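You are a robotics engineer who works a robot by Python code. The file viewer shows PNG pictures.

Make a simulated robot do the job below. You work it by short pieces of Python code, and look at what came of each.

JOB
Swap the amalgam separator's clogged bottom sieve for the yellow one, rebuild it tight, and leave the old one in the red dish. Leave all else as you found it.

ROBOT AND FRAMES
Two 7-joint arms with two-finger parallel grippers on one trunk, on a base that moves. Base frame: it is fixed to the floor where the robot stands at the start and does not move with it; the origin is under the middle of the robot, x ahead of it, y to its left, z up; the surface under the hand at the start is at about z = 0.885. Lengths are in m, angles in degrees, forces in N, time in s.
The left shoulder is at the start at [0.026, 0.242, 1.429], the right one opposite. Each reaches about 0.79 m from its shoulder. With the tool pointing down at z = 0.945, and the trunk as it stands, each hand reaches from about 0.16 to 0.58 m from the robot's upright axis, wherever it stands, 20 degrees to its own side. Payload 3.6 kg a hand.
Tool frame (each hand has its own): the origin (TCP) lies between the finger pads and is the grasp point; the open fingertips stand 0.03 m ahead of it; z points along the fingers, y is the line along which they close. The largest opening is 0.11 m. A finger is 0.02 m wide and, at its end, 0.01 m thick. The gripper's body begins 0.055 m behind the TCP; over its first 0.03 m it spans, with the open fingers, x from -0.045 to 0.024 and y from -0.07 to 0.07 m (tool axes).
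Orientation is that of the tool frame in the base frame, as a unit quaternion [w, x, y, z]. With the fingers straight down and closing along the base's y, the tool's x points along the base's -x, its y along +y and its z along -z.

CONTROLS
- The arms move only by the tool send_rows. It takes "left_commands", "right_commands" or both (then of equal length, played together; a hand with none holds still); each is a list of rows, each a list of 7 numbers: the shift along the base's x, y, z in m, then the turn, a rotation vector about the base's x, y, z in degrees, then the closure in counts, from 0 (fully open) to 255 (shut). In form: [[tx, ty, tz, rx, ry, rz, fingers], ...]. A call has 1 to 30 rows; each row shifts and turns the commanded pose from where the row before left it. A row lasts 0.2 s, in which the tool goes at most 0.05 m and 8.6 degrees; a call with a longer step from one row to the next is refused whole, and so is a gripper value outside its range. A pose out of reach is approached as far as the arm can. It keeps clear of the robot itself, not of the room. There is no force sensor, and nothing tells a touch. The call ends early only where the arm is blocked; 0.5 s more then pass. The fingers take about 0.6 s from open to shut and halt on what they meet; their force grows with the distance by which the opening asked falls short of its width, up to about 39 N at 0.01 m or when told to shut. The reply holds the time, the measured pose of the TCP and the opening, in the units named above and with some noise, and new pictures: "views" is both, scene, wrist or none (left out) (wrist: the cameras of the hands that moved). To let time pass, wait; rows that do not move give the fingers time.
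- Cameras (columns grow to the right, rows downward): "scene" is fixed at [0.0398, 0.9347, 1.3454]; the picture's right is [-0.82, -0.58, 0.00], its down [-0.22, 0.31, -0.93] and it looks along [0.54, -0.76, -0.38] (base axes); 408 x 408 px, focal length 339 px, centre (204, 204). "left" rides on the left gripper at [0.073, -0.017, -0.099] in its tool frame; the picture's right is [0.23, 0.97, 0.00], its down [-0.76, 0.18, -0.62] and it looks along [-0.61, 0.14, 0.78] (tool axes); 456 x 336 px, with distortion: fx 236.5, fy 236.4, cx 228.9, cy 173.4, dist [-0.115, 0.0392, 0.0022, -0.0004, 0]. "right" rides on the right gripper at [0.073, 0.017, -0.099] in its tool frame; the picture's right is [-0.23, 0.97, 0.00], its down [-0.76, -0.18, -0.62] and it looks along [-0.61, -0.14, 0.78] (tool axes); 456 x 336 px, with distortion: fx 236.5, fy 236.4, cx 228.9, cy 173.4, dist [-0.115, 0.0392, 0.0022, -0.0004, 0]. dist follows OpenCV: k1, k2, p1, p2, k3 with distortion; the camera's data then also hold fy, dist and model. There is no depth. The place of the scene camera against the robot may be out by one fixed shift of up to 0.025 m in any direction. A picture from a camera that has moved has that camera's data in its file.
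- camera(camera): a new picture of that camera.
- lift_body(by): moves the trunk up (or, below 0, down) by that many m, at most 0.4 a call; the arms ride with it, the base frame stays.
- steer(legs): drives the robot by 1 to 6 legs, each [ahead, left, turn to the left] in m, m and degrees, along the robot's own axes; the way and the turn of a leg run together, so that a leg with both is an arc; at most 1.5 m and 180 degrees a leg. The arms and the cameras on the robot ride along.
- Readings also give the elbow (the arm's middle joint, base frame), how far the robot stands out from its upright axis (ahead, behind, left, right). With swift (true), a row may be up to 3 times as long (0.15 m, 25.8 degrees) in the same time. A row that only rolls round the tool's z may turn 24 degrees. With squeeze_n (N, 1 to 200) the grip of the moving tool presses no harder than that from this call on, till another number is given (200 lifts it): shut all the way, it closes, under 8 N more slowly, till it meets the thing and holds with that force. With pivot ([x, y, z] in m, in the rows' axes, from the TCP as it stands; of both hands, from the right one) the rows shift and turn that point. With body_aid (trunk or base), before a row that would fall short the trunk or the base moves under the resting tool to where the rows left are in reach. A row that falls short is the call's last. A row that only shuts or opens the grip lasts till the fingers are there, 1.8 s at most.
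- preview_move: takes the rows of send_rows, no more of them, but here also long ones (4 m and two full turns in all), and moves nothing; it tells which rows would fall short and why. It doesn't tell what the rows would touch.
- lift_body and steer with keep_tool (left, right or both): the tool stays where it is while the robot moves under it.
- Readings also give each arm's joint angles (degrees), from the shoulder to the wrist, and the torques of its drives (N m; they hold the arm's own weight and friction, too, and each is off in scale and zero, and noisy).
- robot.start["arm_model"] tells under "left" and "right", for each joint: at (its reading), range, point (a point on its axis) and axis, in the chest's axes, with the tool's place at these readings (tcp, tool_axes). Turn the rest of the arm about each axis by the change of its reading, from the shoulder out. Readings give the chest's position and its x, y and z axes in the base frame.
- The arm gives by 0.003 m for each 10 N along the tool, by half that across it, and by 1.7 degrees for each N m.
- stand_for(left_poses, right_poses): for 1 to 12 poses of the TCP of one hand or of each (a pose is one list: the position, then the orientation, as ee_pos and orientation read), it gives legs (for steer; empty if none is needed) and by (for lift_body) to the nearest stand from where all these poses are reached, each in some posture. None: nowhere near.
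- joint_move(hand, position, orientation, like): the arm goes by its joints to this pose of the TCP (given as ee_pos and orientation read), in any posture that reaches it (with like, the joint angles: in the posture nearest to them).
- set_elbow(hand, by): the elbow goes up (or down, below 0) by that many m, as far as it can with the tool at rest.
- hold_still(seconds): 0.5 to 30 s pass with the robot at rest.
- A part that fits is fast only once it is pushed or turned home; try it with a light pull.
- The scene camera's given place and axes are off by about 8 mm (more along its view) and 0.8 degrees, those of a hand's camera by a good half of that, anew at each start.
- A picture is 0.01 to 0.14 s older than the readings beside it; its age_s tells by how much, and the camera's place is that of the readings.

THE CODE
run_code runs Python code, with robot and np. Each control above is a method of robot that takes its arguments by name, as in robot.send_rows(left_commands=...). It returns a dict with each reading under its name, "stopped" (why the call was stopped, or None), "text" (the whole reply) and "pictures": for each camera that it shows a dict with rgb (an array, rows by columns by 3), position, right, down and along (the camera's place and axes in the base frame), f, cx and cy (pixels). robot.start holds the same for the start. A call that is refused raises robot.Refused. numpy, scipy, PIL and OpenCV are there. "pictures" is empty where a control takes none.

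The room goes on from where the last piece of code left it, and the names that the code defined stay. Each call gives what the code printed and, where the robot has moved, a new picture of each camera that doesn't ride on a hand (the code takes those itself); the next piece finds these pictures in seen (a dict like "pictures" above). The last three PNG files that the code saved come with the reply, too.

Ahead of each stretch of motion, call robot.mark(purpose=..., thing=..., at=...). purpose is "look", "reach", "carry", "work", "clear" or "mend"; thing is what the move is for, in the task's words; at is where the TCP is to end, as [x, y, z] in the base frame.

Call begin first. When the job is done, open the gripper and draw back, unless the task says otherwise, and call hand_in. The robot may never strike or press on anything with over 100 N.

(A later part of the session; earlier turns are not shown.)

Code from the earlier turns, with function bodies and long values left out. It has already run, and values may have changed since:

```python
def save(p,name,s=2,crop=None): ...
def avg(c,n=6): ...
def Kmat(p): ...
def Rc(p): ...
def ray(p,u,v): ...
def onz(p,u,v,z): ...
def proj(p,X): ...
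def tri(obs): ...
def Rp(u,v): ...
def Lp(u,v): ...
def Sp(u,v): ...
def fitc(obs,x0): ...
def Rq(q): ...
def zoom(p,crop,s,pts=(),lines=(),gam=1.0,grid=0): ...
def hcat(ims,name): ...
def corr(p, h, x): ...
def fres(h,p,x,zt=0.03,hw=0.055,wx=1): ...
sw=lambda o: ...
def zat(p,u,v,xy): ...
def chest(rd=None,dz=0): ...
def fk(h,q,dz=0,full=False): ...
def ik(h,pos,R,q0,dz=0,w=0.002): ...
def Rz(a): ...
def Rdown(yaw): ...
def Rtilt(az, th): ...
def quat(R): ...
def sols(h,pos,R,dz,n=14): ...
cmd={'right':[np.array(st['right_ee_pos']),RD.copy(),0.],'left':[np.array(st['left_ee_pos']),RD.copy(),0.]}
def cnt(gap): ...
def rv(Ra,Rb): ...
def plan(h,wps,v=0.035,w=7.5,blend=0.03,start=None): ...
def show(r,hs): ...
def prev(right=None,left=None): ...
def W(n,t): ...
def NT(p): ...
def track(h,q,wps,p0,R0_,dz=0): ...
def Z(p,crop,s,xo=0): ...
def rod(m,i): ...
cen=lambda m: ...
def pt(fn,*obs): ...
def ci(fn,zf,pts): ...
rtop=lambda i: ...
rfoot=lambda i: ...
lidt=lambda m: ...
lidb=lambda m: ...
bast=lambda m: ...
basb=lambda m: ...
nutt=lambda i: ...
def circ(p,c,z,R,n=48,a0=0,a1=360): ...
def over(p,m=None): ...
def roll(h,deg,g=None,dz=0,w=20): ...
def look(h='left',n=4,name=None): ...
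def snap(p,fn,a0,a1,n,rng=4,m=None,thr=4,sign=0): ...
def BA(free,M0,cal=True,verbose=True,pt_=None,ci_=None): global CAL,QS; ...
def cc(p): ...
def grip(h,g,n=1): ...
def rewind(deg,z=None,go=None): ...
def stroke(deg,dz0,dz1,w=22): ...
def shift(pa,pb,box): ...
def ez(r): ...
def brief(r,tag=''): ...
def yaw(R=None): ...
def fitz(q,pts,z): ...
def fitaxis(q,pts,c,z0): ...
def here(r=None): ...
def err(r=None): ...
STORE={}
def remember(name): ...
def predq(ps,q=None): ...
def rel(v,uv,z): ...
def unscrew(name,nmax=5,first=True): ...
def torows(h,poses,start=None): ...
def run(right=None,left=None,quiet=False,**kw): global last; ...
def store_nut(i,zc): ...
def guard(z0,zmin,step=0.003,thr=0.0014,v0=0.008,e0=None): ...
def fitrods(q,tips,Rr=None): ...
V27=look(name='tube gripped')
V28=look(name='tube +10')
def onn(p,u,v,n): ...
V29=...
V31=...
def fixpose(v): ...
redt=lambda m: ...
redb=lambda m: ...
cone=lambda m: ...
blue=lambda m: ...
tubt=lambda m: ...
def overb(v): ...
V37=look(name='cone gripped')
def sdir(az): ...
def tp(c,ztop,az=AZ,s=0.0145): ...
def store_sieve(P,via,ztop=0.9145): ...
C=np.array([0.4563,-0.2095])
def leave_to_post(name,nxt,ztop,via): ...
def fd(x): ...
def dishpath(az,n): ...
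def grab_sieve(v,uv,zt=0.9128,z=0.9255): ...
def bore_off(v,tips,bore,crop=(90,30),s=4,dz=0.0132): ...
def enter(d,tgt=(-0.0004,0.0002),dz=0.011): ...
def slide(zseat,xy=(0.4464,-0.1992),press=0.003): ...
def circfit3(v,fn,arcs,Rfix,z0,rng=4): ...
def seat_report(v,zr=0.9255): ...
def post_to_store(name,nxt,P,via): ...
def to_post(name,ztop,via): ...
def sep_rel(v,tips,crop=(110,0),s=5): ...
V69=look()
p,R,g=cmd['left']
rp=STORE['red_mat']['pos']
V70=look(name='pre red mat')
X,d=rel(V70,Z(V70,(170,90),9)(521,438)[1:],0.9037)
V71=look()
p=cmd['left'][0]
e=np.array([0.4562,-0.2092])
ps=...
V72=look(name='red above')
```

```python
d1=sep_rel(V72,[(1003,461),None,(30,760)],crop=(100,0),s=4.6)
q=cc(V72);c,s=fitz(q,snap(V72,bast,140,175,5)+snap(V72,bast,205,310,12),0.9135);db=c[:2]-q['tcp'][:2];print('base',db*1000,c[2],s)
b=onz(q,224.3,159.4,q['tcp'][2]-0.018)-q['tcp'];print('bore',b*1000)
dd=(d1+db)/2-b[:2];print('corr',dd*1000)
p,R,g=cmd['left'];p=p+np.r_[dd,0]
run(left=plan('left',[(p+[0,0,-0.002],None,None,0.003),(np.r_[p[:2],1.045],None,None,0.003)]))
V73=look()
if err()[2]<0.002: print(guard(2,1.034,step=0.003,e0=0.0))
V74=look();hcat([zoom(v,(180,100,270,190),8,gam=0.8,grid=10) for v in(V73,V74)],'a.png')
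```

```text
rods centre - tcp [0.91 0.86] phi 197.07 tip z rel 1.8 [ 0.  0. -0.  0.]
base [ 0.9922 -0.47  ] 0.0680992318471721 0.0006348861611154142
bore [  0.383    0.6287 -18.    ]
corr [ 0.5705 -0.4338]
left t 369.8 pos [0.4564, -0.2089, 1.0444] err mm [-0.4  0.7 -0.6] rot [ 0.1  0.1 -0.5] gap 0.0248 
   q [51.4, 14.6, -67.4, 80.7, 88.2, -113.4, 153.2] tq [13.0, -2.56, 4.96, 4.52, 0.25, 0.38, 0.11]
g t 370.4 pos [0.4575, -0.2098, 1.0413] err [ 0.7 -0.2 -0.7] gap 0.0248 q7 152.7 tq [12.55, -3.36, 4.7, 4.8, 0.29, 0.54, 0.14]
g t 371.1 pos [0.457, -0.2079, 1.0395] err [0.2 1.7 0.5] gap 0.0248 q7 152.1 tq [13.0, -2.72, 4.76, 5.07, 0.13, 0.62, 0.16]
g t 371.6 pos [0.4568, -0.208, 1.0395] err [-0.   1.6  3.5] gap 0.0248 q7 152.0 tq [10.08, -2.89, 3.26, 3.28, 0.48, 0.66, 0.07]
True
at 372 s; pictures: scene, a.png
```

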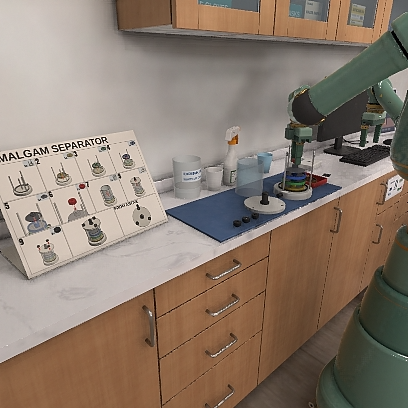

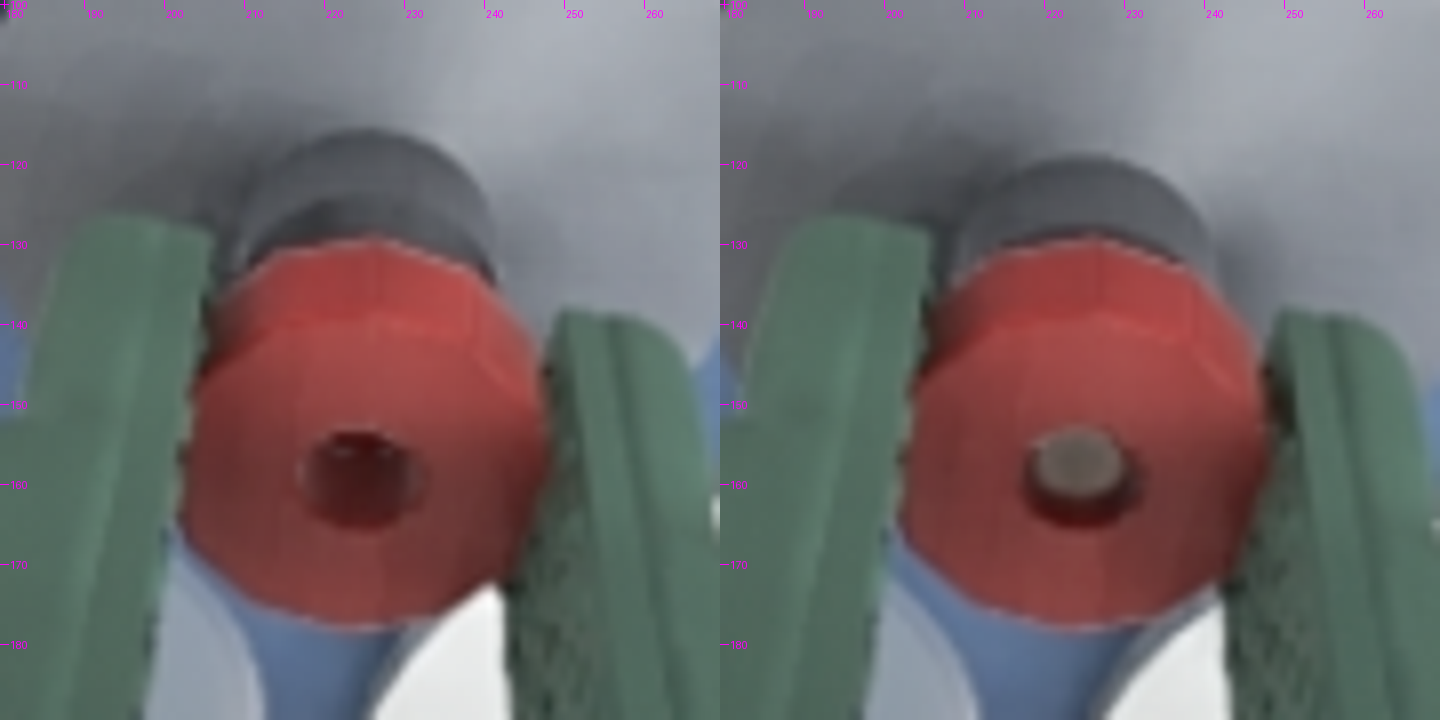

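```python
robot.mark(purpose='work',thing='red nut: screw down',at=[*C,1.036])
TURN={'red':0}
def tstroke(name,deg,dz0=0.,w=22):
    r=run(left=stroke(-deg,dz0,-deg/360*0.001,w),quiet=True);TURN[name]+=deg
    rot=np.degrees(rv(cmd['left'][1],Rq(r['left_orientation'])))[2]
    brief(r,'%s %4d lag %.1f'%(name,TURN[name],rot));return r,rot
p,R,g=cmd['left'];cmd_shift=np.array([-0.0005,0.0002,0.0012])
run(left=[(p+cmd_shift,R,g)],quiet=True)
tstroke('red',315)
V75=look()
p,R,g=cmd['left']
run(left=[(p+[0,0,0.0025],R,g),(p+[0,0,0.0052],R,g),(p+[0,0,0.0052],R,g)]);V76=look()
hcat([zoom(v,(180,100,270,190),5.5,gam=0.8,grid=10) for v in(V74,V75,V76)],'a.png')
```

```text
red  315 lag -0.0 t 375.3 pos [0.4558, -0.2082, 1.0384] err [-0.5  1.2  2.1] gap 0.0248 q7 -162.1 tq [11.98, -2.36, 4.57, 4.09, 0.44, 0.61, 0.12]
left t 376.0 pos [0.4558, -0.2082, 1.0385] err mm [-0.5  1.2 -3. ] rot [ 0.2 -0.1 -0. ] gap 0.0248 
   q [53.9, 15.8, -72.8, 80.4, 88.5, -108.0, -162.0] tq [15.08, -3.51, 6.5, 5.14, 0.44, 0.26, 0.17]
at 376 s; pictures: scene, a.png
```

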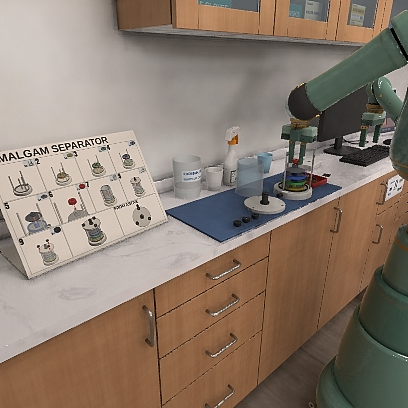

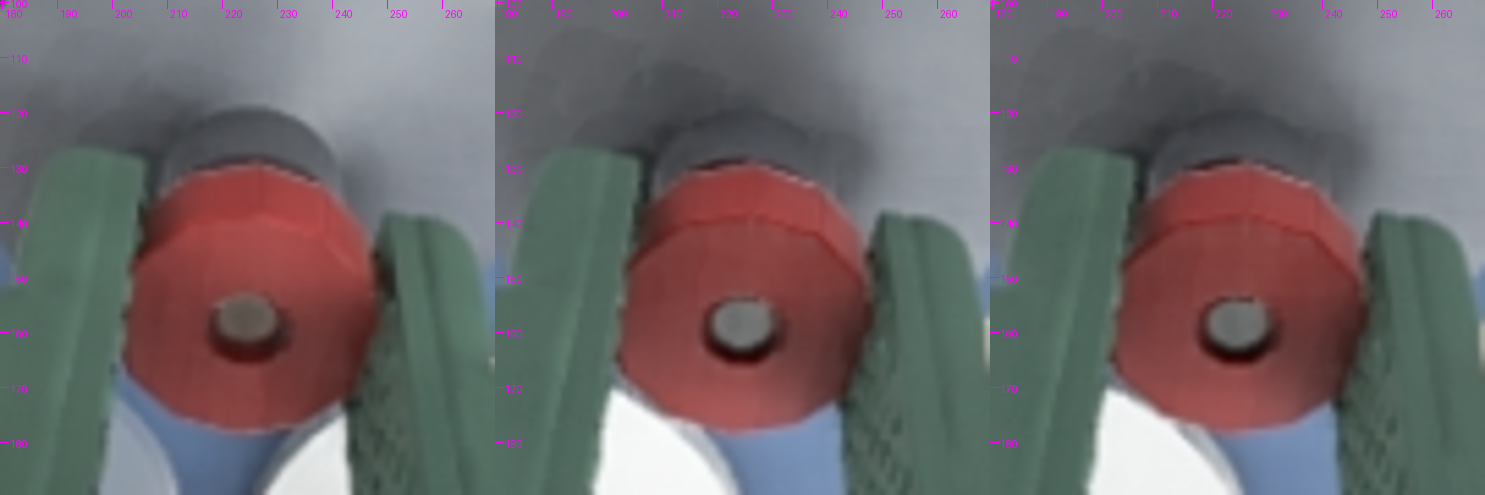

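```python
GO=cnt(0.039)
p,R,g=cmd['left'];run(left=[(p+[-0.0004,0.0008,-0.0028],R,g)],quiet=True)
ims=[]
for k in range(3):
    ra=run(left=rewind(325),quiet=True);brief(ra,'grip')
    r,rot=tstroke('red',325 if k<2 else 300)
    v=look();ims.append(zoom(v,(180,100,270,190),5.5,gam=0.8,grid=10))
    if abs(r['left_joint torques'][6]-0.14)>0.2: break
hcat(ims,'a.png');zoom(v,(100,0,350,230),4,gam=0.8,lines=overb(v)).save('b.png')
```

```text
grip t 380.6 pos [0.4565, -0.2081, 1.0393] err [0.6 0.5 0.6] gap 0.0257 q7 162.6 tq [11.55, -1.8, 4.18, 4.22, 0.48, 0.05, 0.05]
red  640 lag -0.4 t 384.0 pos [0.457, -0.2093, 1.0392] err [ 1.1 -0.7  1.4] gap 0.0249 q7 -162.5 tq [13.22, -0.17, 4.68, 4.05, 0.23, -0.44, 0.07]
grip t 388.3 pos [0.4566, -0.2088, 1.0376] err [ 0.7 -0.2 -0.2] gap 0.0264 q7 162.9 tq [12.02, -2.09, 4.23, 4.09, 0.4, 0.14, 0.08]
red  965 lag -0.5 t 391.8 pos [0.4563, -0.2083, 1.0364] err [ 0.4  0.3 -0.5] gap 0.0264 q7 -163.0 tq [12.46, -1.53, 4.34, 3.72, 0.43, -0.1, 0.09]
grip t 396.0 pos [0.4559, -0.2088, 1.0373] err [-0.  -0.2  0.4] gap 0.0267 q7 162.3 tq [12.92, -1.64, 4.62, 4.27, 0.05, 0.06, 0.07]
red 1265 lag -0.0 t 399.2 pos [0.4563, -0.2081, 1.037] err [0.4 0.5 0.9] gap 0.0267 q7 -137.8 tq [12.71, 0.15, 4.67, 3.23, 0.04, -0.25, 0.1]
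at 399 s; pictures: scene, a.png, b.png
```

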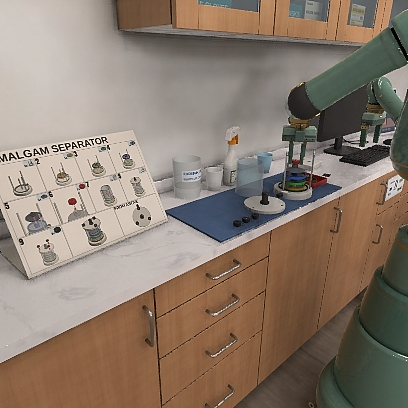

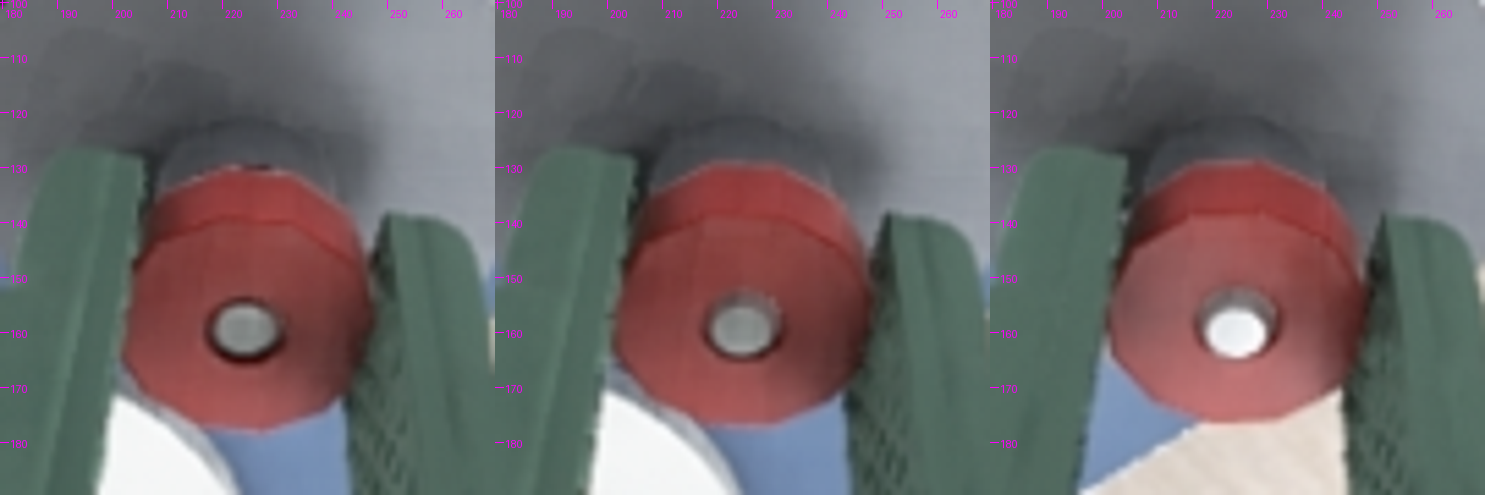

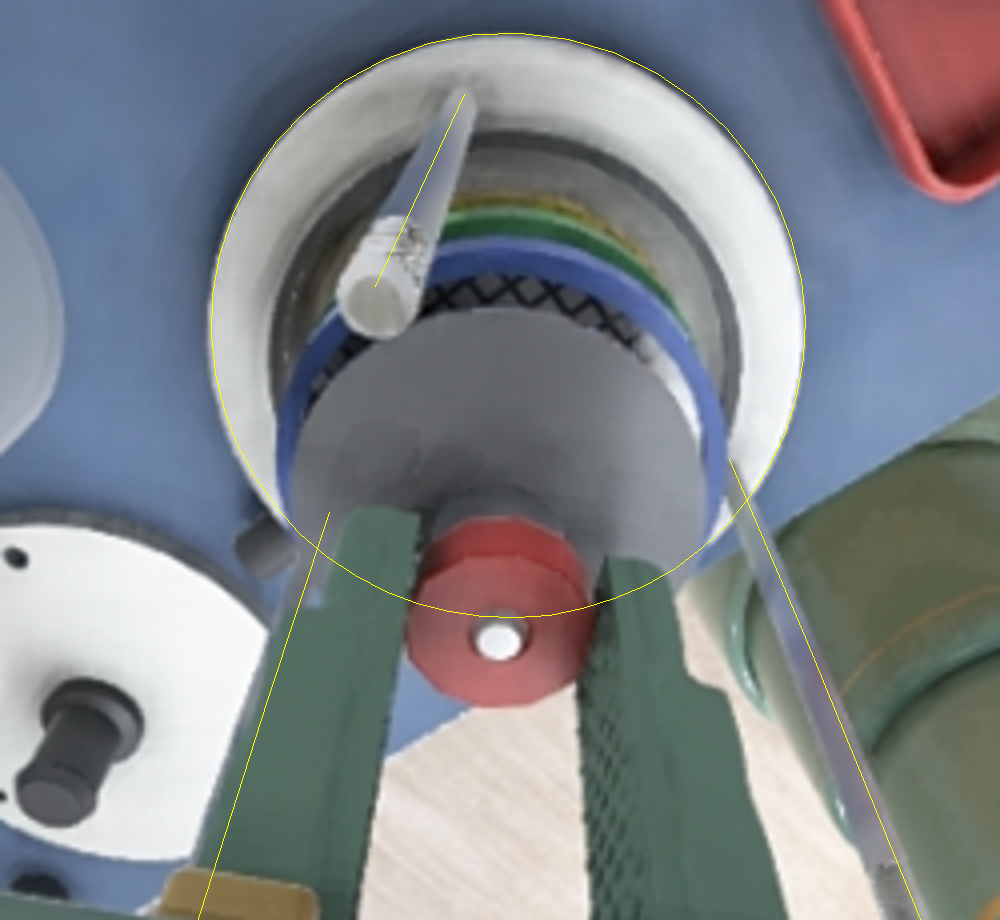

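```python
ra=run(left=rewind(285),quiet=True);brief(ra,'grip')
r,rot=tstroke('red',90,w=18)
while r['left_joint torques'][6]>-0.12 and r['left_joint angles'][6]>-145:
    r,rot=tstroke('red',16,w=8)
v=look();zoom(v,(100,0,350,230),4,gam=0.8,lines=overb(v)).save('b.png');V77=v
```

```text
grip t 403.3 pos [0.456, -0.2084, 1.0374] err [0.1 0.2 1.3] gap 0.026 q7 147.6 tq [11.93, -1.28, 4.17, 4.49, 0.21, 0.07, 0.13]
red 1355 lag -0.2 t 404.8 pos [0.4561, -0.2082, 1.0371] err [0.2 0.4 1.3] gap 0.026 q7 57.4 tq [12.12, -1.01, 3.84, 4.15, 0.18, -0.08, 0.12]
red 1371 lag -0.0 t 405.5 pos [0.456, -0.2082, 1.0371] err [0.1 0.4 1.3] gap 0.0259 q7 41.6 tq [11.66, -1.14, 3.89, 4.34, 0.3, -0.1, 0.08]
red 1387 lag -0.4 t 406.3 pos [0.4561, -0.2082, 1.037] err [0.2 0.4 1.2] gap 0.0259 q7 25.4 tq [12.46, 0.1, 3.95, 3.85, 0.23, -0.27, 0.14]
red 1403 lag -0.2 t 407.0 pos [0.456, -0.2081, 1.037] err [0.1 0.5 1.2] gap 0.0259 q7 9.6 tq [11.84, 0.38, 4.13, 3.64, -0.04, -0.28, 0.14]
red 1419 lag 0.1 t 407.7 pos [0.4561, -0.208, 1.0368] err [0.2 0.6 1. ] gap 0.0258 q7 -6.6 tq [12.37, -0.06, 4.17, 3.54, -0.1, -0.47, 0.07]
red 1435 lag -0.3 t 408.5 pos [0.4561, -0.208, 1.0367] err [0.2 0.6 0.9] gap 0.0258 q7 -22.7 tq [12.79, -0.1, 4.09, 3.21, 0.09, -0.4, 0.1]
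red 1451 lag -0.0 t 409.2 pos [0.4563, -0.208, 1.0367] err [0.4 0.6 0.9] gap 0.0258 q7 -38.8 tq [13.42, -0.36, 4.36, 3.72, -0.31, -0.11, 0.03]
red 1467 lag 0.1 t 409.9 pos [0.4561, -0.2081, 1.0366] err [0.2 0.5 0.8] gap 0.0258 q7 -54.4 tq [13.13, -0.65, 4.03, 3.54, -0.21, -0.75, -0.08]
red 1483 lag 0.7 t 410.6 pos [0.4562, -0.2081, 1.0367] err [0.3 0.5 0.9] gap 0.0258 q7 -69.9 tq [12.89, 0.12, 4.16, 3.6, -0.1, -0.67, -0.3]
at 411 s; pictures: scene, b.png
```

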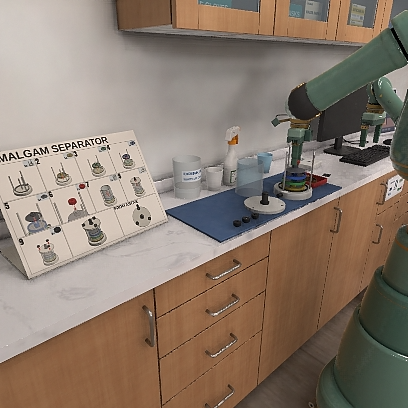

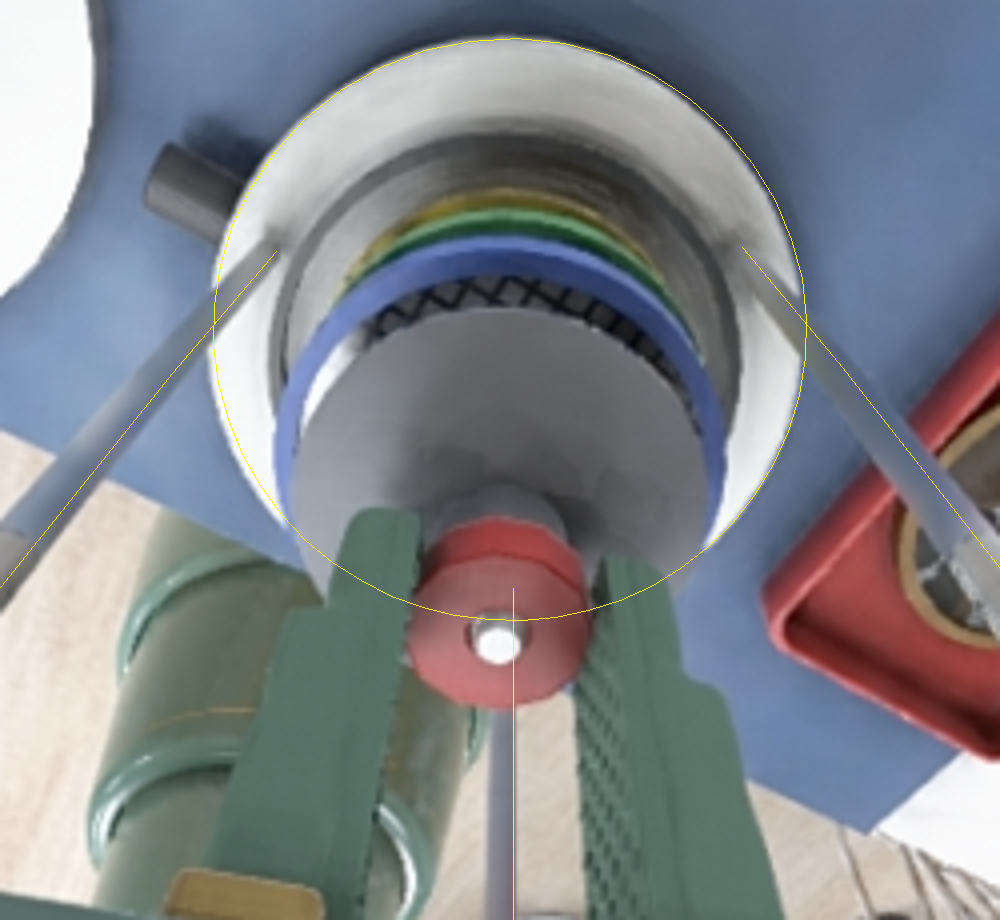

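```python
ims=[zoom(V77,(180,100,270,190),4,gam=0.8,grid=10)]
for k in range(3):
    r,rot=tstroke('red',6,w=6);v=look();ims.append(zoom(v,(180,100,270,190),4,gam=0.8,grid=10))
    print('   nut shift',shift(V77,v,(204,128,244,178)))
    if r['left_joint torques'][6]<-0.62: break
hcat(ims,'a.png');zoom(v,(100,0,350,230),4,gam=0.8,lines=overb(v)).save('b.png')
```

```text
red 1489 lag 1.0 t 411.1 pos [0.456, -0.2081, 1.0367] err [0.1 0.5 0.9] gap 0.0259 q7 -75.5 tq [12.54, -1.38, 3.84, 4.26, 0.11, -0.61, -0.42]
   nut shift (array([-0.18, -0.27]), 0.967)
red 1495 lag 0.6 t 411.6 pos [0.4549, -0.209, 1.0365] err [-1.  -0.4  0.7] gap 0.0266 q7 -82.0 tq [13.18, -0.18, 3.98, 3.91, -0.02, -0.6, -0.32]
   nut shift (array([-0.2 , -1.03]), 0.901)
red 1501 lag 0.7 t 412.1 pos [0.455, -0.2089, 1.0365] err [-0.9 -0.3  0.7] gap 0.0269 q7 -88.1 tq [13.36, -1.33, 4.75, 3.58, -0.25, -0.31, -0.21]
   nut shift (array([ 0.06, -1.29]), 0.869)
at 412 s; pictures: scene, a.png, b.png
```

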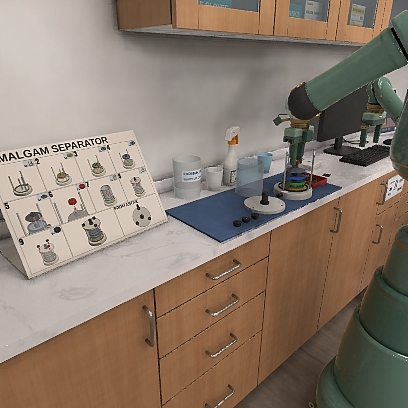

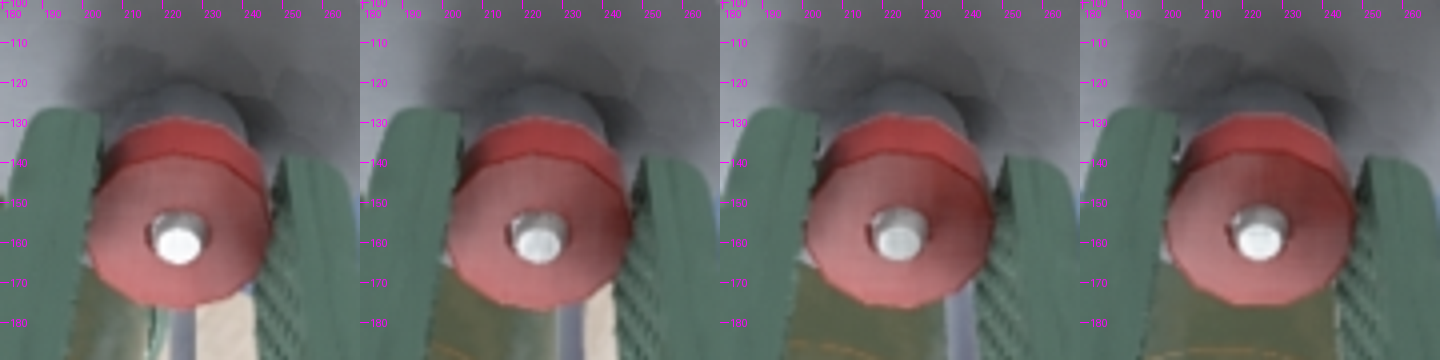

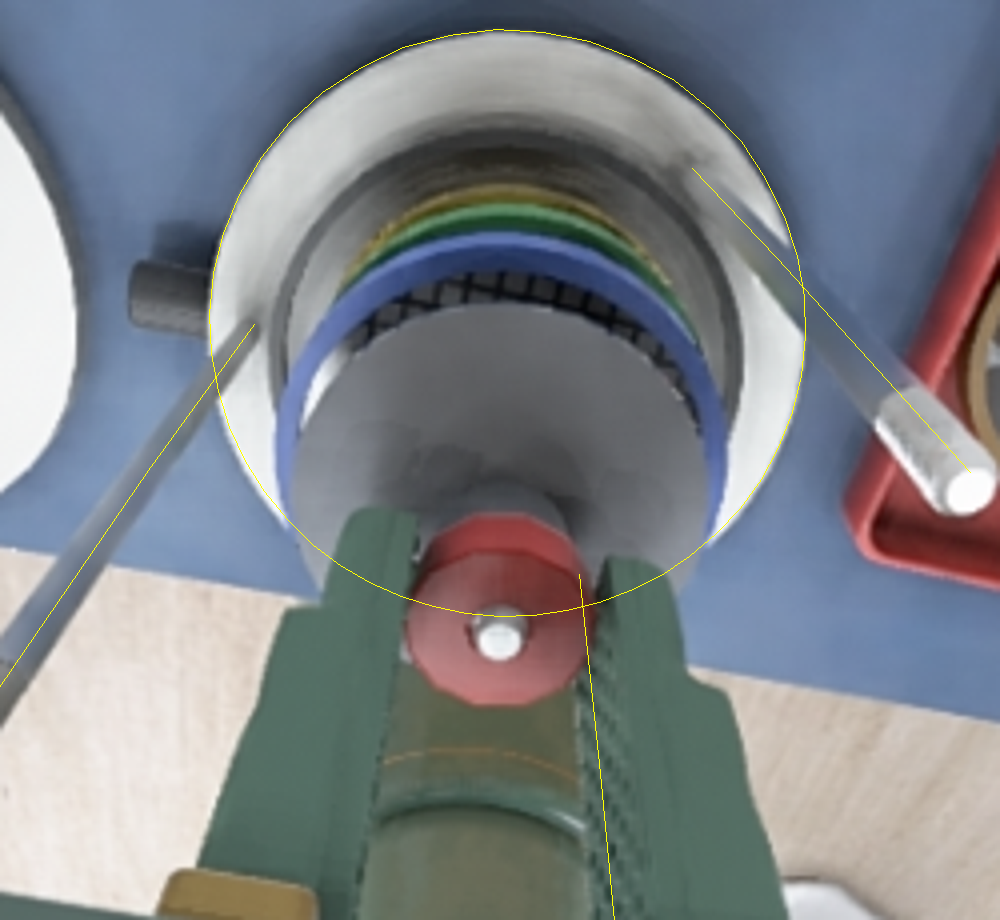

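```python
p,R,g=cmd['left']
robot.mark(purpose='clear',thing='red nut',at=list(np.r_[p[:2],1.11]))
run(left=[(p,R,GO)],quiet=True)
tm=STORE['tube_mat']['pos'];RTU=Rdown(-103);print(yaw(),tm)
robot.mark(purpose='reach',thing='clear tube',at=list(tm))
tot=(-103-yaw())%360
ps=plan('left',[(p+[0,0,0.018],None,None,0.012),(np.r_[p[:2],1.115],('yaw',tot*0.3),None,0.025),(np.r_[W(0.58,0.005),1.112],('yaw',tot*0.55),0),(np.r_[tm[:2]+[-0.0007,0],1.08],('yaw',tot*0.15),None),(np.r_[tm[:2]+[-0.0007,0],1.055],None,None,0.015)],v=0.03,w=8.3)
run(left=ps+[ps[-1]]);V78=look(name='pre tube mat');zoom(V78,(70,0,380,240),4,gam=0.9,grid=10,lines=[circ(cc(V78),cc(V78)['tcp'][:2],1.0105,0.0498)]).save('a.png')
```

```text
-195.30799114745497 [ 0.5933 -0.1208  1.0122]
left t 416.0 pos [0.5923, -0.1207, 1.0553] err mm [-0.3  0.1  0.3] rot [ 0.1  0.1 -0.1] gap 0.1103 
   q [63.3, 17.2, -69.2, 51.6, 92.7, -99.5, -27.8] tq [15.91, 0.92, 4.15, 3.1, -0.15, 0.06, 0.18]
at 416 s; pictures: scene, a.png
```

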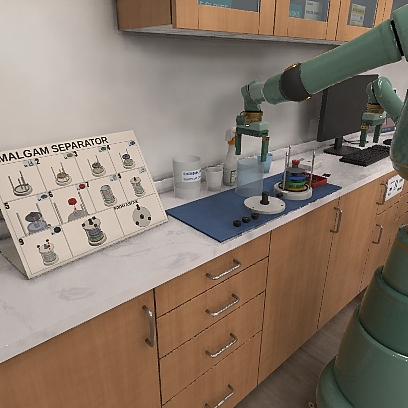

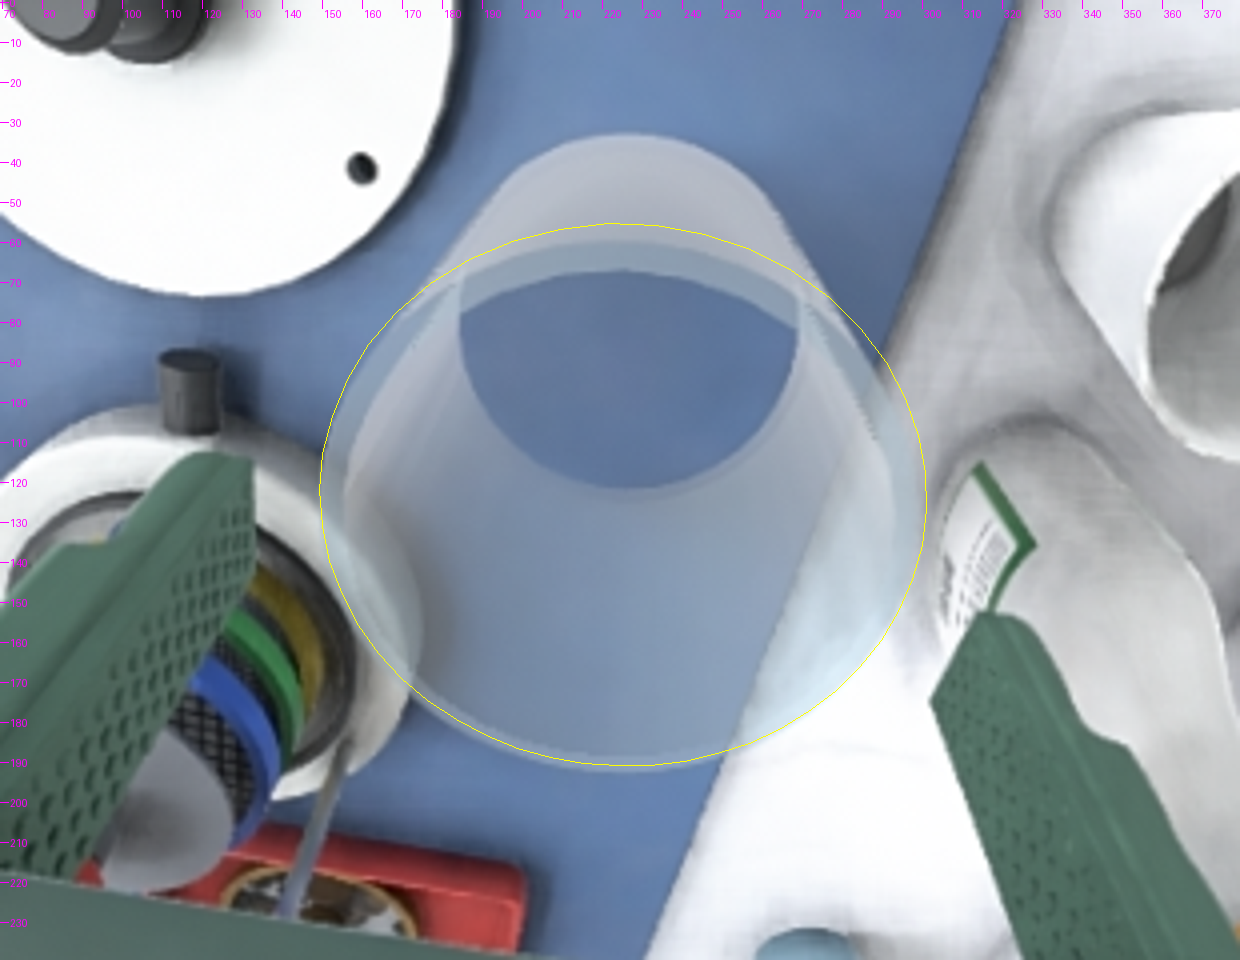

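```python
q=cc(V78);zz=Z(V78,(70,0),4)
c,s=fitz(q,[zz(*a) for a in[(625,241),(625,772),(320,500),(470,731),(720,757),(460,281),(790,290)]],1.0098);d=c[:2]-q['tcp'][:2];print(c,s,d*1000)
p=cmd['left'][0]
ps=plan('left',[(np.r_[p[:2]+d*0.9,1.04],None,None,0.01),(np.r_[p[:2]+d*0.9,1.0125],None,None,0.01)]);run(left=ps+[ps[-1],(ps[-1][0],ps[-1][1],255)])
V79=look();hcat([zoom(v,(110,20,340,250),3.3,gam=0.9,grid=10) for v in(V31,V79)],'a.png')
```

```text
[ 0.5918 -0.1229  0.0496] 0.0002481324954796675 [-0.5157 -2.1698]
left t 418.5 pos [0.5921, -0.1223, 1.012] err mm [-0.   0.5 -0.5] rot [ 0.3 -0.  -0.2] gap 0.0996 
   q [60.6, 13.2, -69.4, 43.1, 87.7, -92.0, -34.6] tq [14.51, -0.3, 3.49, 3.49, 0.26, 0.18, 0.16]
at 419 s; pictures: scene, a.png
```

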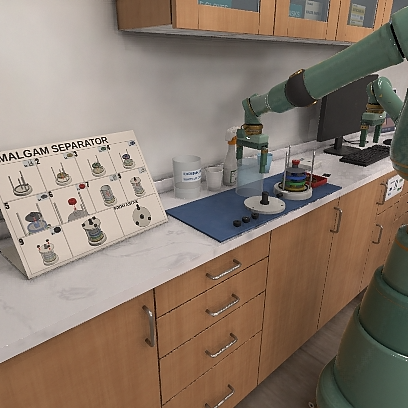

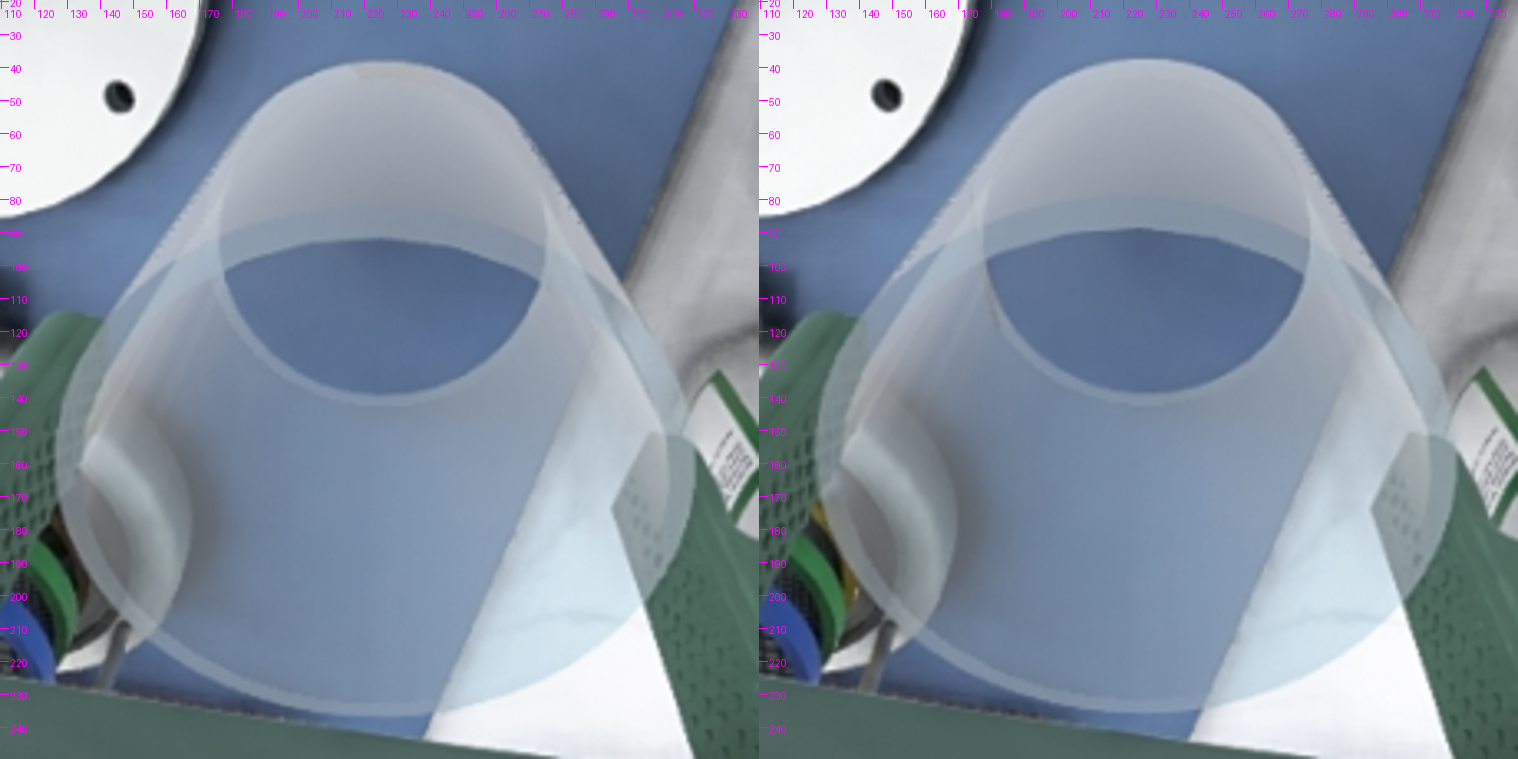

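```python
robot.mark(purpose='carry',thing='clear tube',at=[*C,1.035])
p=cmd['left'][0];e=np.array([0.4559,-0.2092])
ps=plan('left',[(p+[0,0,0.015],None,None,0.008),(np.r_[p[:2],1.075],None,None,0.025),(np.r_[W(0.55,0.03),1.13],None,None),(np.r_[W(0.497,0.038),1.195],None,None),(np.r_[W(0.492,-0.03),1.199],None,None),(np.r_[e,1.197],None,None,0.022),(np.r_[e,1.19],None,None,0.007)],v=0.03)
r=prev(left=ps)
def tube_meas(v):
    q=cc(v);t=q['tcp']
    ct,s1=fitz(q,snap(v,lambda m:(t[:2],t[2]-0.0022,0.0498),-150,-55,8,rng=5,thr=2),t[2]-0.0022)
    return ct
if 'every row is in reach' in r['text']:
    run(left=ps+[ps[-1]]);V80=look(name='tube above 2')
    hcat([zoom(v,(140,0,310,170),4.5,gam=0.9,grid=10) for v in(V29,V80)],'a.png')
```

```text
16 rows: every row is in reach
left t 422.2 pos [0.457, -0.2092, 1.1908] err mm [1.1 0.  0.8] rot [ 0.1  0.1 -0.2] gap 0.0996 
   q [75.8, 20.3, -78.7, 92.3, 116.2, -118.9, 20.2] tq [14.89, 0.22, 6.8, 2.35, -0.07, 0.05, 0.15]
at 422 s; pictures: scene, a.png
```

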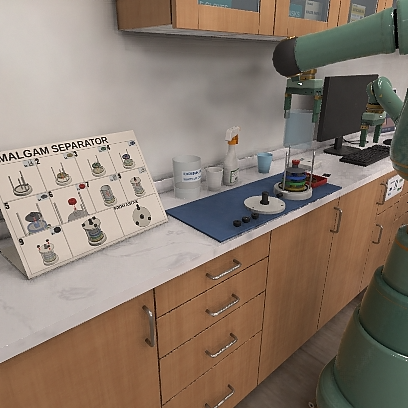

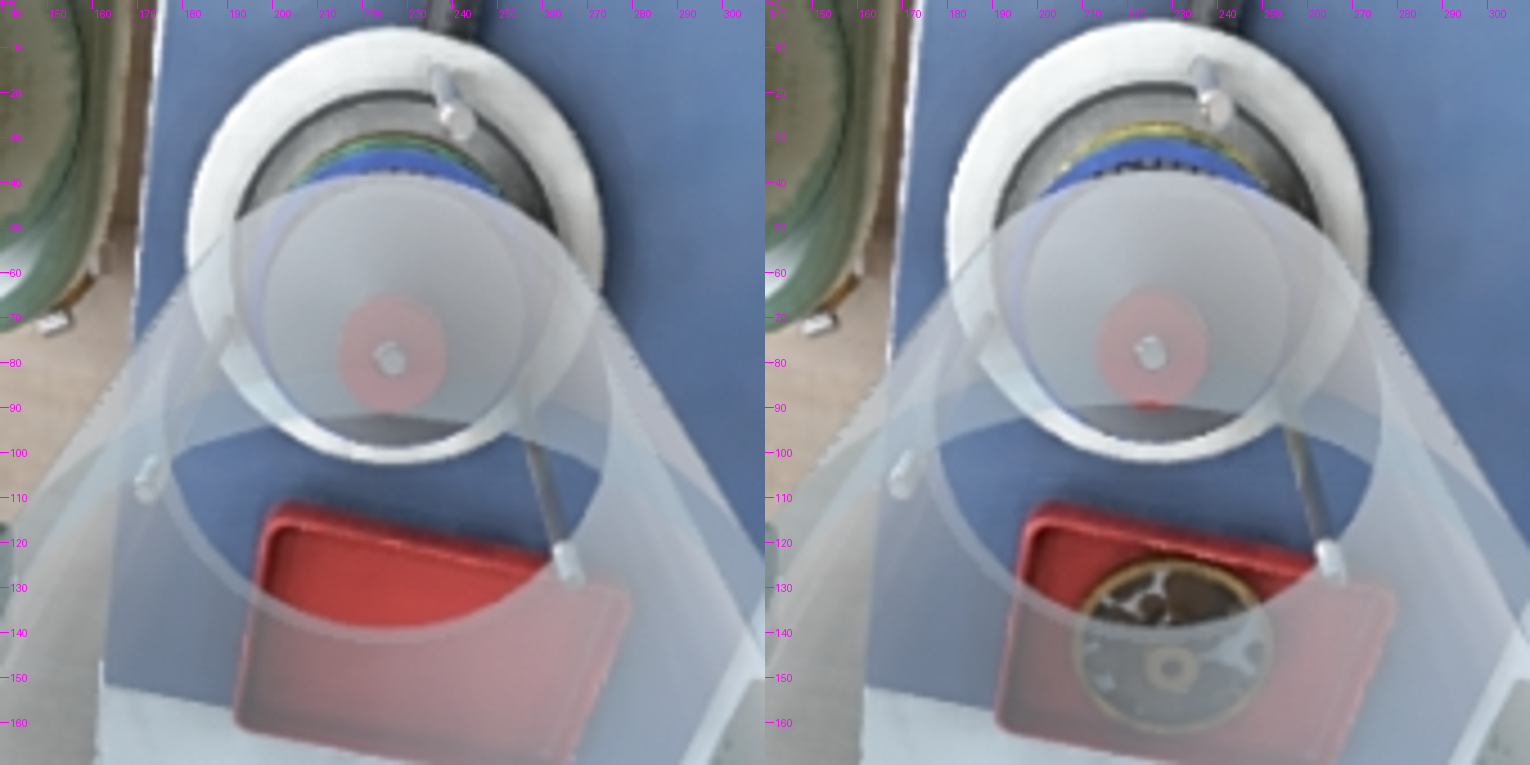

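```python
def tube_off(v,xo,ring,tips):
    zz=Z(v,(140,0),4.5,xo);q=cc(v)
    c,s=fitz(q,[zz(*a) for a in ring],q['tcp'][2]-0.1212);f,e=fitrods(q,[zz(*a) for a in tips])
    b,s2=fitz(q,snap(v,bast,-10,62,9)+snap(v,bast,95,165,9),0.9135)
    print('tube-tcp',(c[:2]-q['tcp'][:2])*1000,'R',c[2],'rods-tcp',(f[:2]-q['tcp'][:2])*1000,f[2:],'base-tcp',(b[:2]-q['tcp'][:2])*1000,b[2]);return c[:2],f[:2],b[:2]
tube_off(V29,0,[(163,400),(612,400),(388,170),(388,643)],[(146,490),(458,127),(571,577)])
c,f,b=tube_off(V80,765,[(933,400),(1384,400),(1158,170),(1158,643)],[(901,487),(1214,112),(1332,577)])
dd=(f+b)/2-c;print(dd*1000)
p=cmd['left'][0]
run(left=plan('left',[(p+np.r_[dd,-0.008],None,None,0.006),(np.r_[p[:2]+dd,1.105],None,None,0.015),(np.r_[p[:2]+dd,1.1],None,None,0.005)]))
V81=look();zoom(V81,(140,0,310,170),7,gam=0.9,grid=10).save('a.png')
```

```text
tube-tcp [-0.2142 -1.9033] R 0.04818141519048579 rods-tcp [ 0.3237 -2.6643] [197.0177   1.0576] base-tcp [ 0.7296 -3.7037] 0.06964788784101396
tube-tcp [ 0.9007 -1.645 ] R 0.048262530804436536 rods-tcp [-1.4001  0.251 ] [197.2347   1.0587] base-tcp [-0.5249  0.1163] 0.06883106559651536
[-1.8632  1.8287]
left t 424.1 pos [0.4538, -0.206, 1.0996] err mm [-0.2  1.4 -0.4] rot [ 0.1  0.1 -0.2] gap 0.0996 
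   q [63.7, 19.2, -77.8, 88.1, 100.6, -111.7, 12.2] tq [14.79, -0.56, 6.64, 3.47, -0.1, 0.06, 0.12]
at 424 s; pictures: scene, a.png
```

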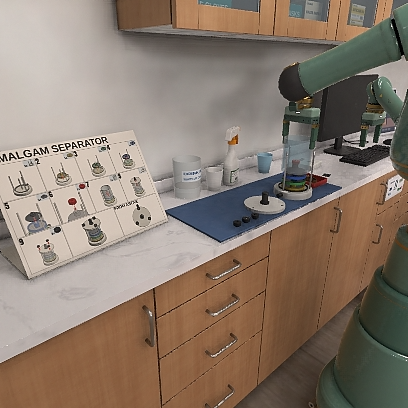

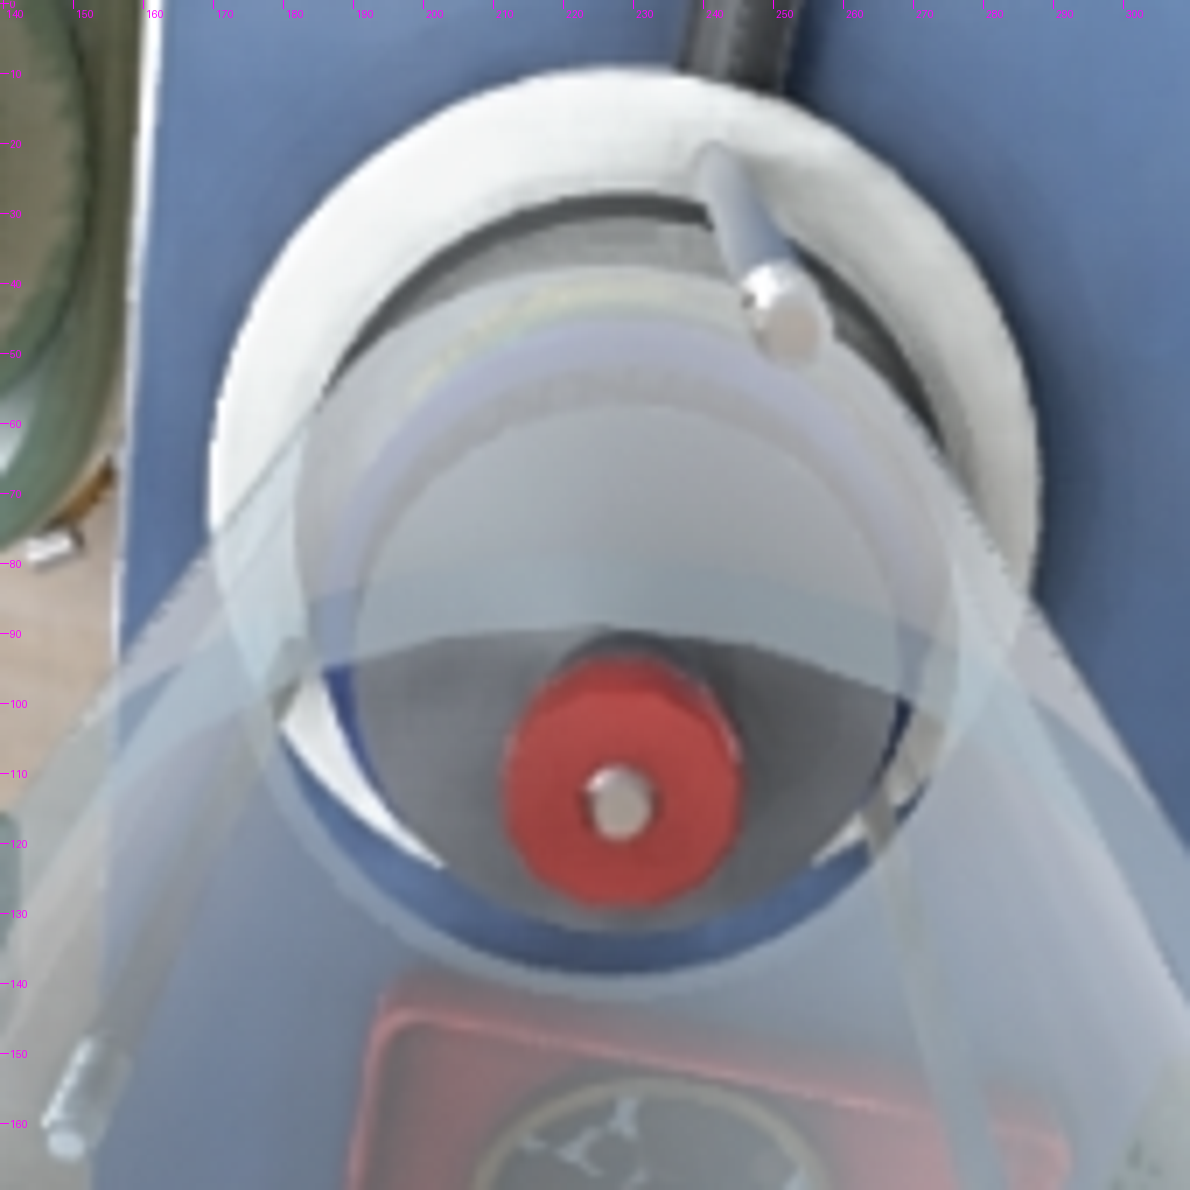

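```python
def base_rel(v):
    q=cc(v);b,s2=fitz(q,snap(v,bast,-10,62,9)+snap(v,bast,95,165,9),0.9135);return b[:2]-q['tcp'][:2],b[2]
TB=np.array([0.0009,-0.0016])
d1=sep_rel(V81,[(66,1145),(790,332),None],crop=(140,0),s=7);db,Rb_=base_rel(V81);print(db*1000,Rb_,'ref',base_rel(V27)[0]*1000,base_rel(V28)[0]*1000)
q=cc(V81);print('post',(onz(q,*Z(V81,(140,0),7)(620,812)[1:],1.0195)-q['tcp'])*1000)
dd=(d1+db)/2-TB;print(dd*1000)
p=cmd['left'][0]
ps=plan('left',[(p+np.r_[dd*0.8,-0.006],None,None,0.006),(np.r_[p[:2]+dd*0.8,1.05],None,None,0.01),(np.r_[p[:2]+dd*0.8,1.0456],None,None,0.005)])
run(left=ps+[ps[-1]])
V82=look();hcat([zoom(v,(150,0,305,130),5,gam=0.9,grid=10) for v in(V28,V82)],'a.png');print(base_rel(V82)[0]*1000)
```

```text
rods centre - tcp [ 1.96 -2.24] phi 197.21 tip z rel -40.7 [-0.  0.  0.  0.]
[ 2.1742 -1.9784] 0.06827842367232559 ref [ 0.0172 -1.225 ] [ 0.3223 -3.1565]
post [  1.869   -2.0773 -80.1   ]
[ 1.1661 -0.5075]
left t 426.1 pos [0.4548, -0.207, 1.0453] err mm [-0.1  0.8 -0.3] rot [ 0.1  0.1 -0.2] gap 0.0996 
   q [58.1, 17.1, -78.2, 81.6, 91.8, -104.8, 5.3] tq [14.45, -1.57, 6.17, 3.68, -0.03, 0.01, 0.12]
[ 1.4206 -0.9492]
at 426 s; pictures: scene, a.png
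```

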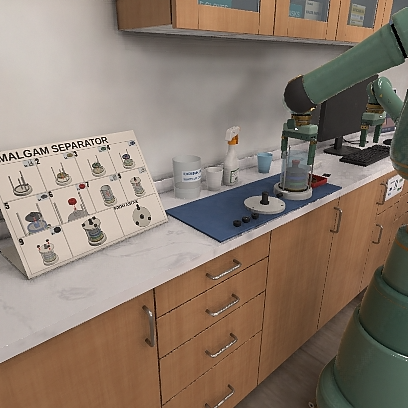

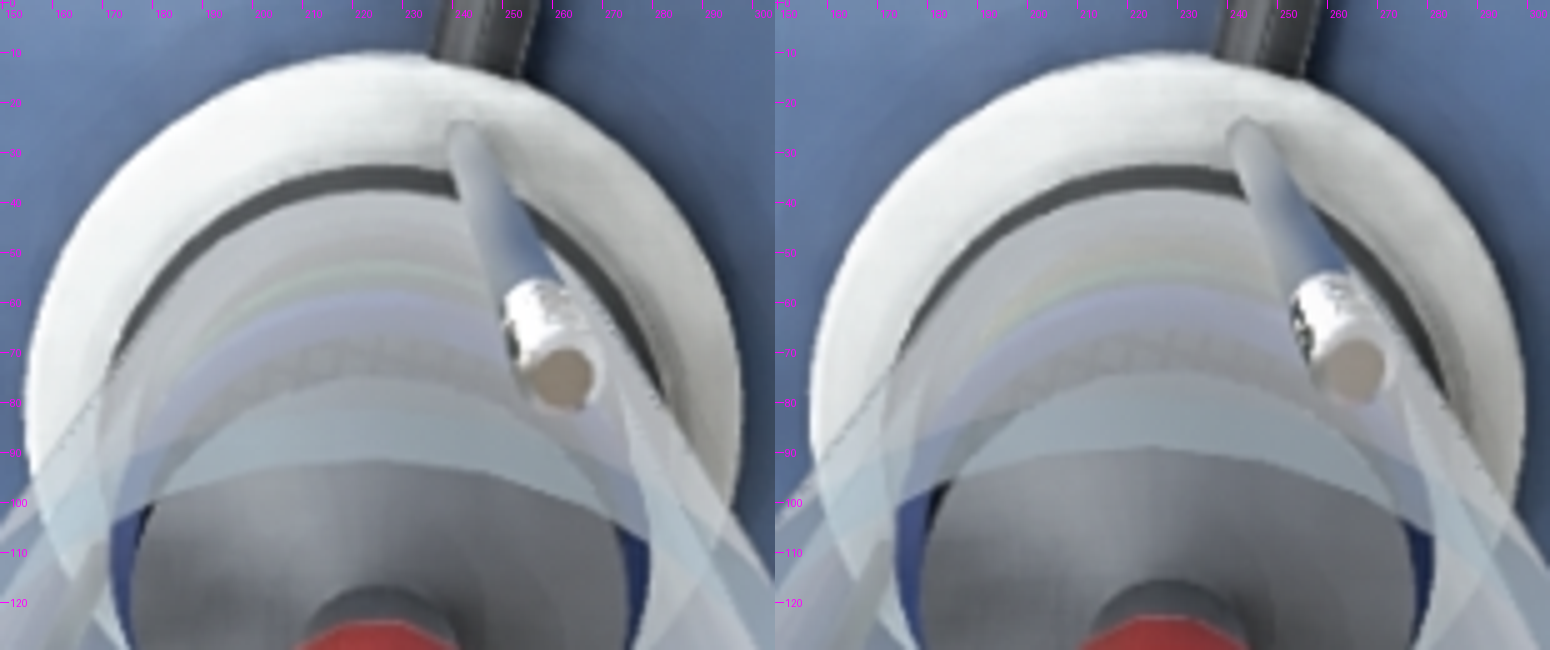

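```python
p=cmd['left'][0]+[0.0002,0,0]
ps=plan('left',[(np.r_[p[:2],1.0318],None,None,0.003)]);run(left=ps+[ps[-1]])
V83=look();hcat([zoom(v,(150,0,305,190),4.8,gam=0.9,grid=10) for v in(V27,V83)],'a.png');print(base_rel(V83))
for v in(V27,V83):
    q=cc(v);print(circfit3(v,bast,[(-10,62,12),(95,165,12)],0.0687,0.9135)[:2])
```

```text
left t 427.4 pos [0.4549, -0.2083, 1.0356] err mm [-0.2 -0.5  3.8] rot [ 0.3  0.2 -0.2] gap 0.0996 
   q [57.3, 16.4, -78.2, 79.5, 90.8, -103.5, 3.6] tq [11.18, -0.65, 3.53, 2.85, -0.05, 0.12, 0.19]
(array([ 0.001 , -0.0006]), np.float64(0.06843816449131906))
(array([ 0.    , -0.0015, -0.1223]), np.float64(0.08416601989631733))
(array([ 0.0009, -0.001 , -0.1226]), np.float64(0.05780863908999567))
at 427 s; pictures: scene, a.png
```

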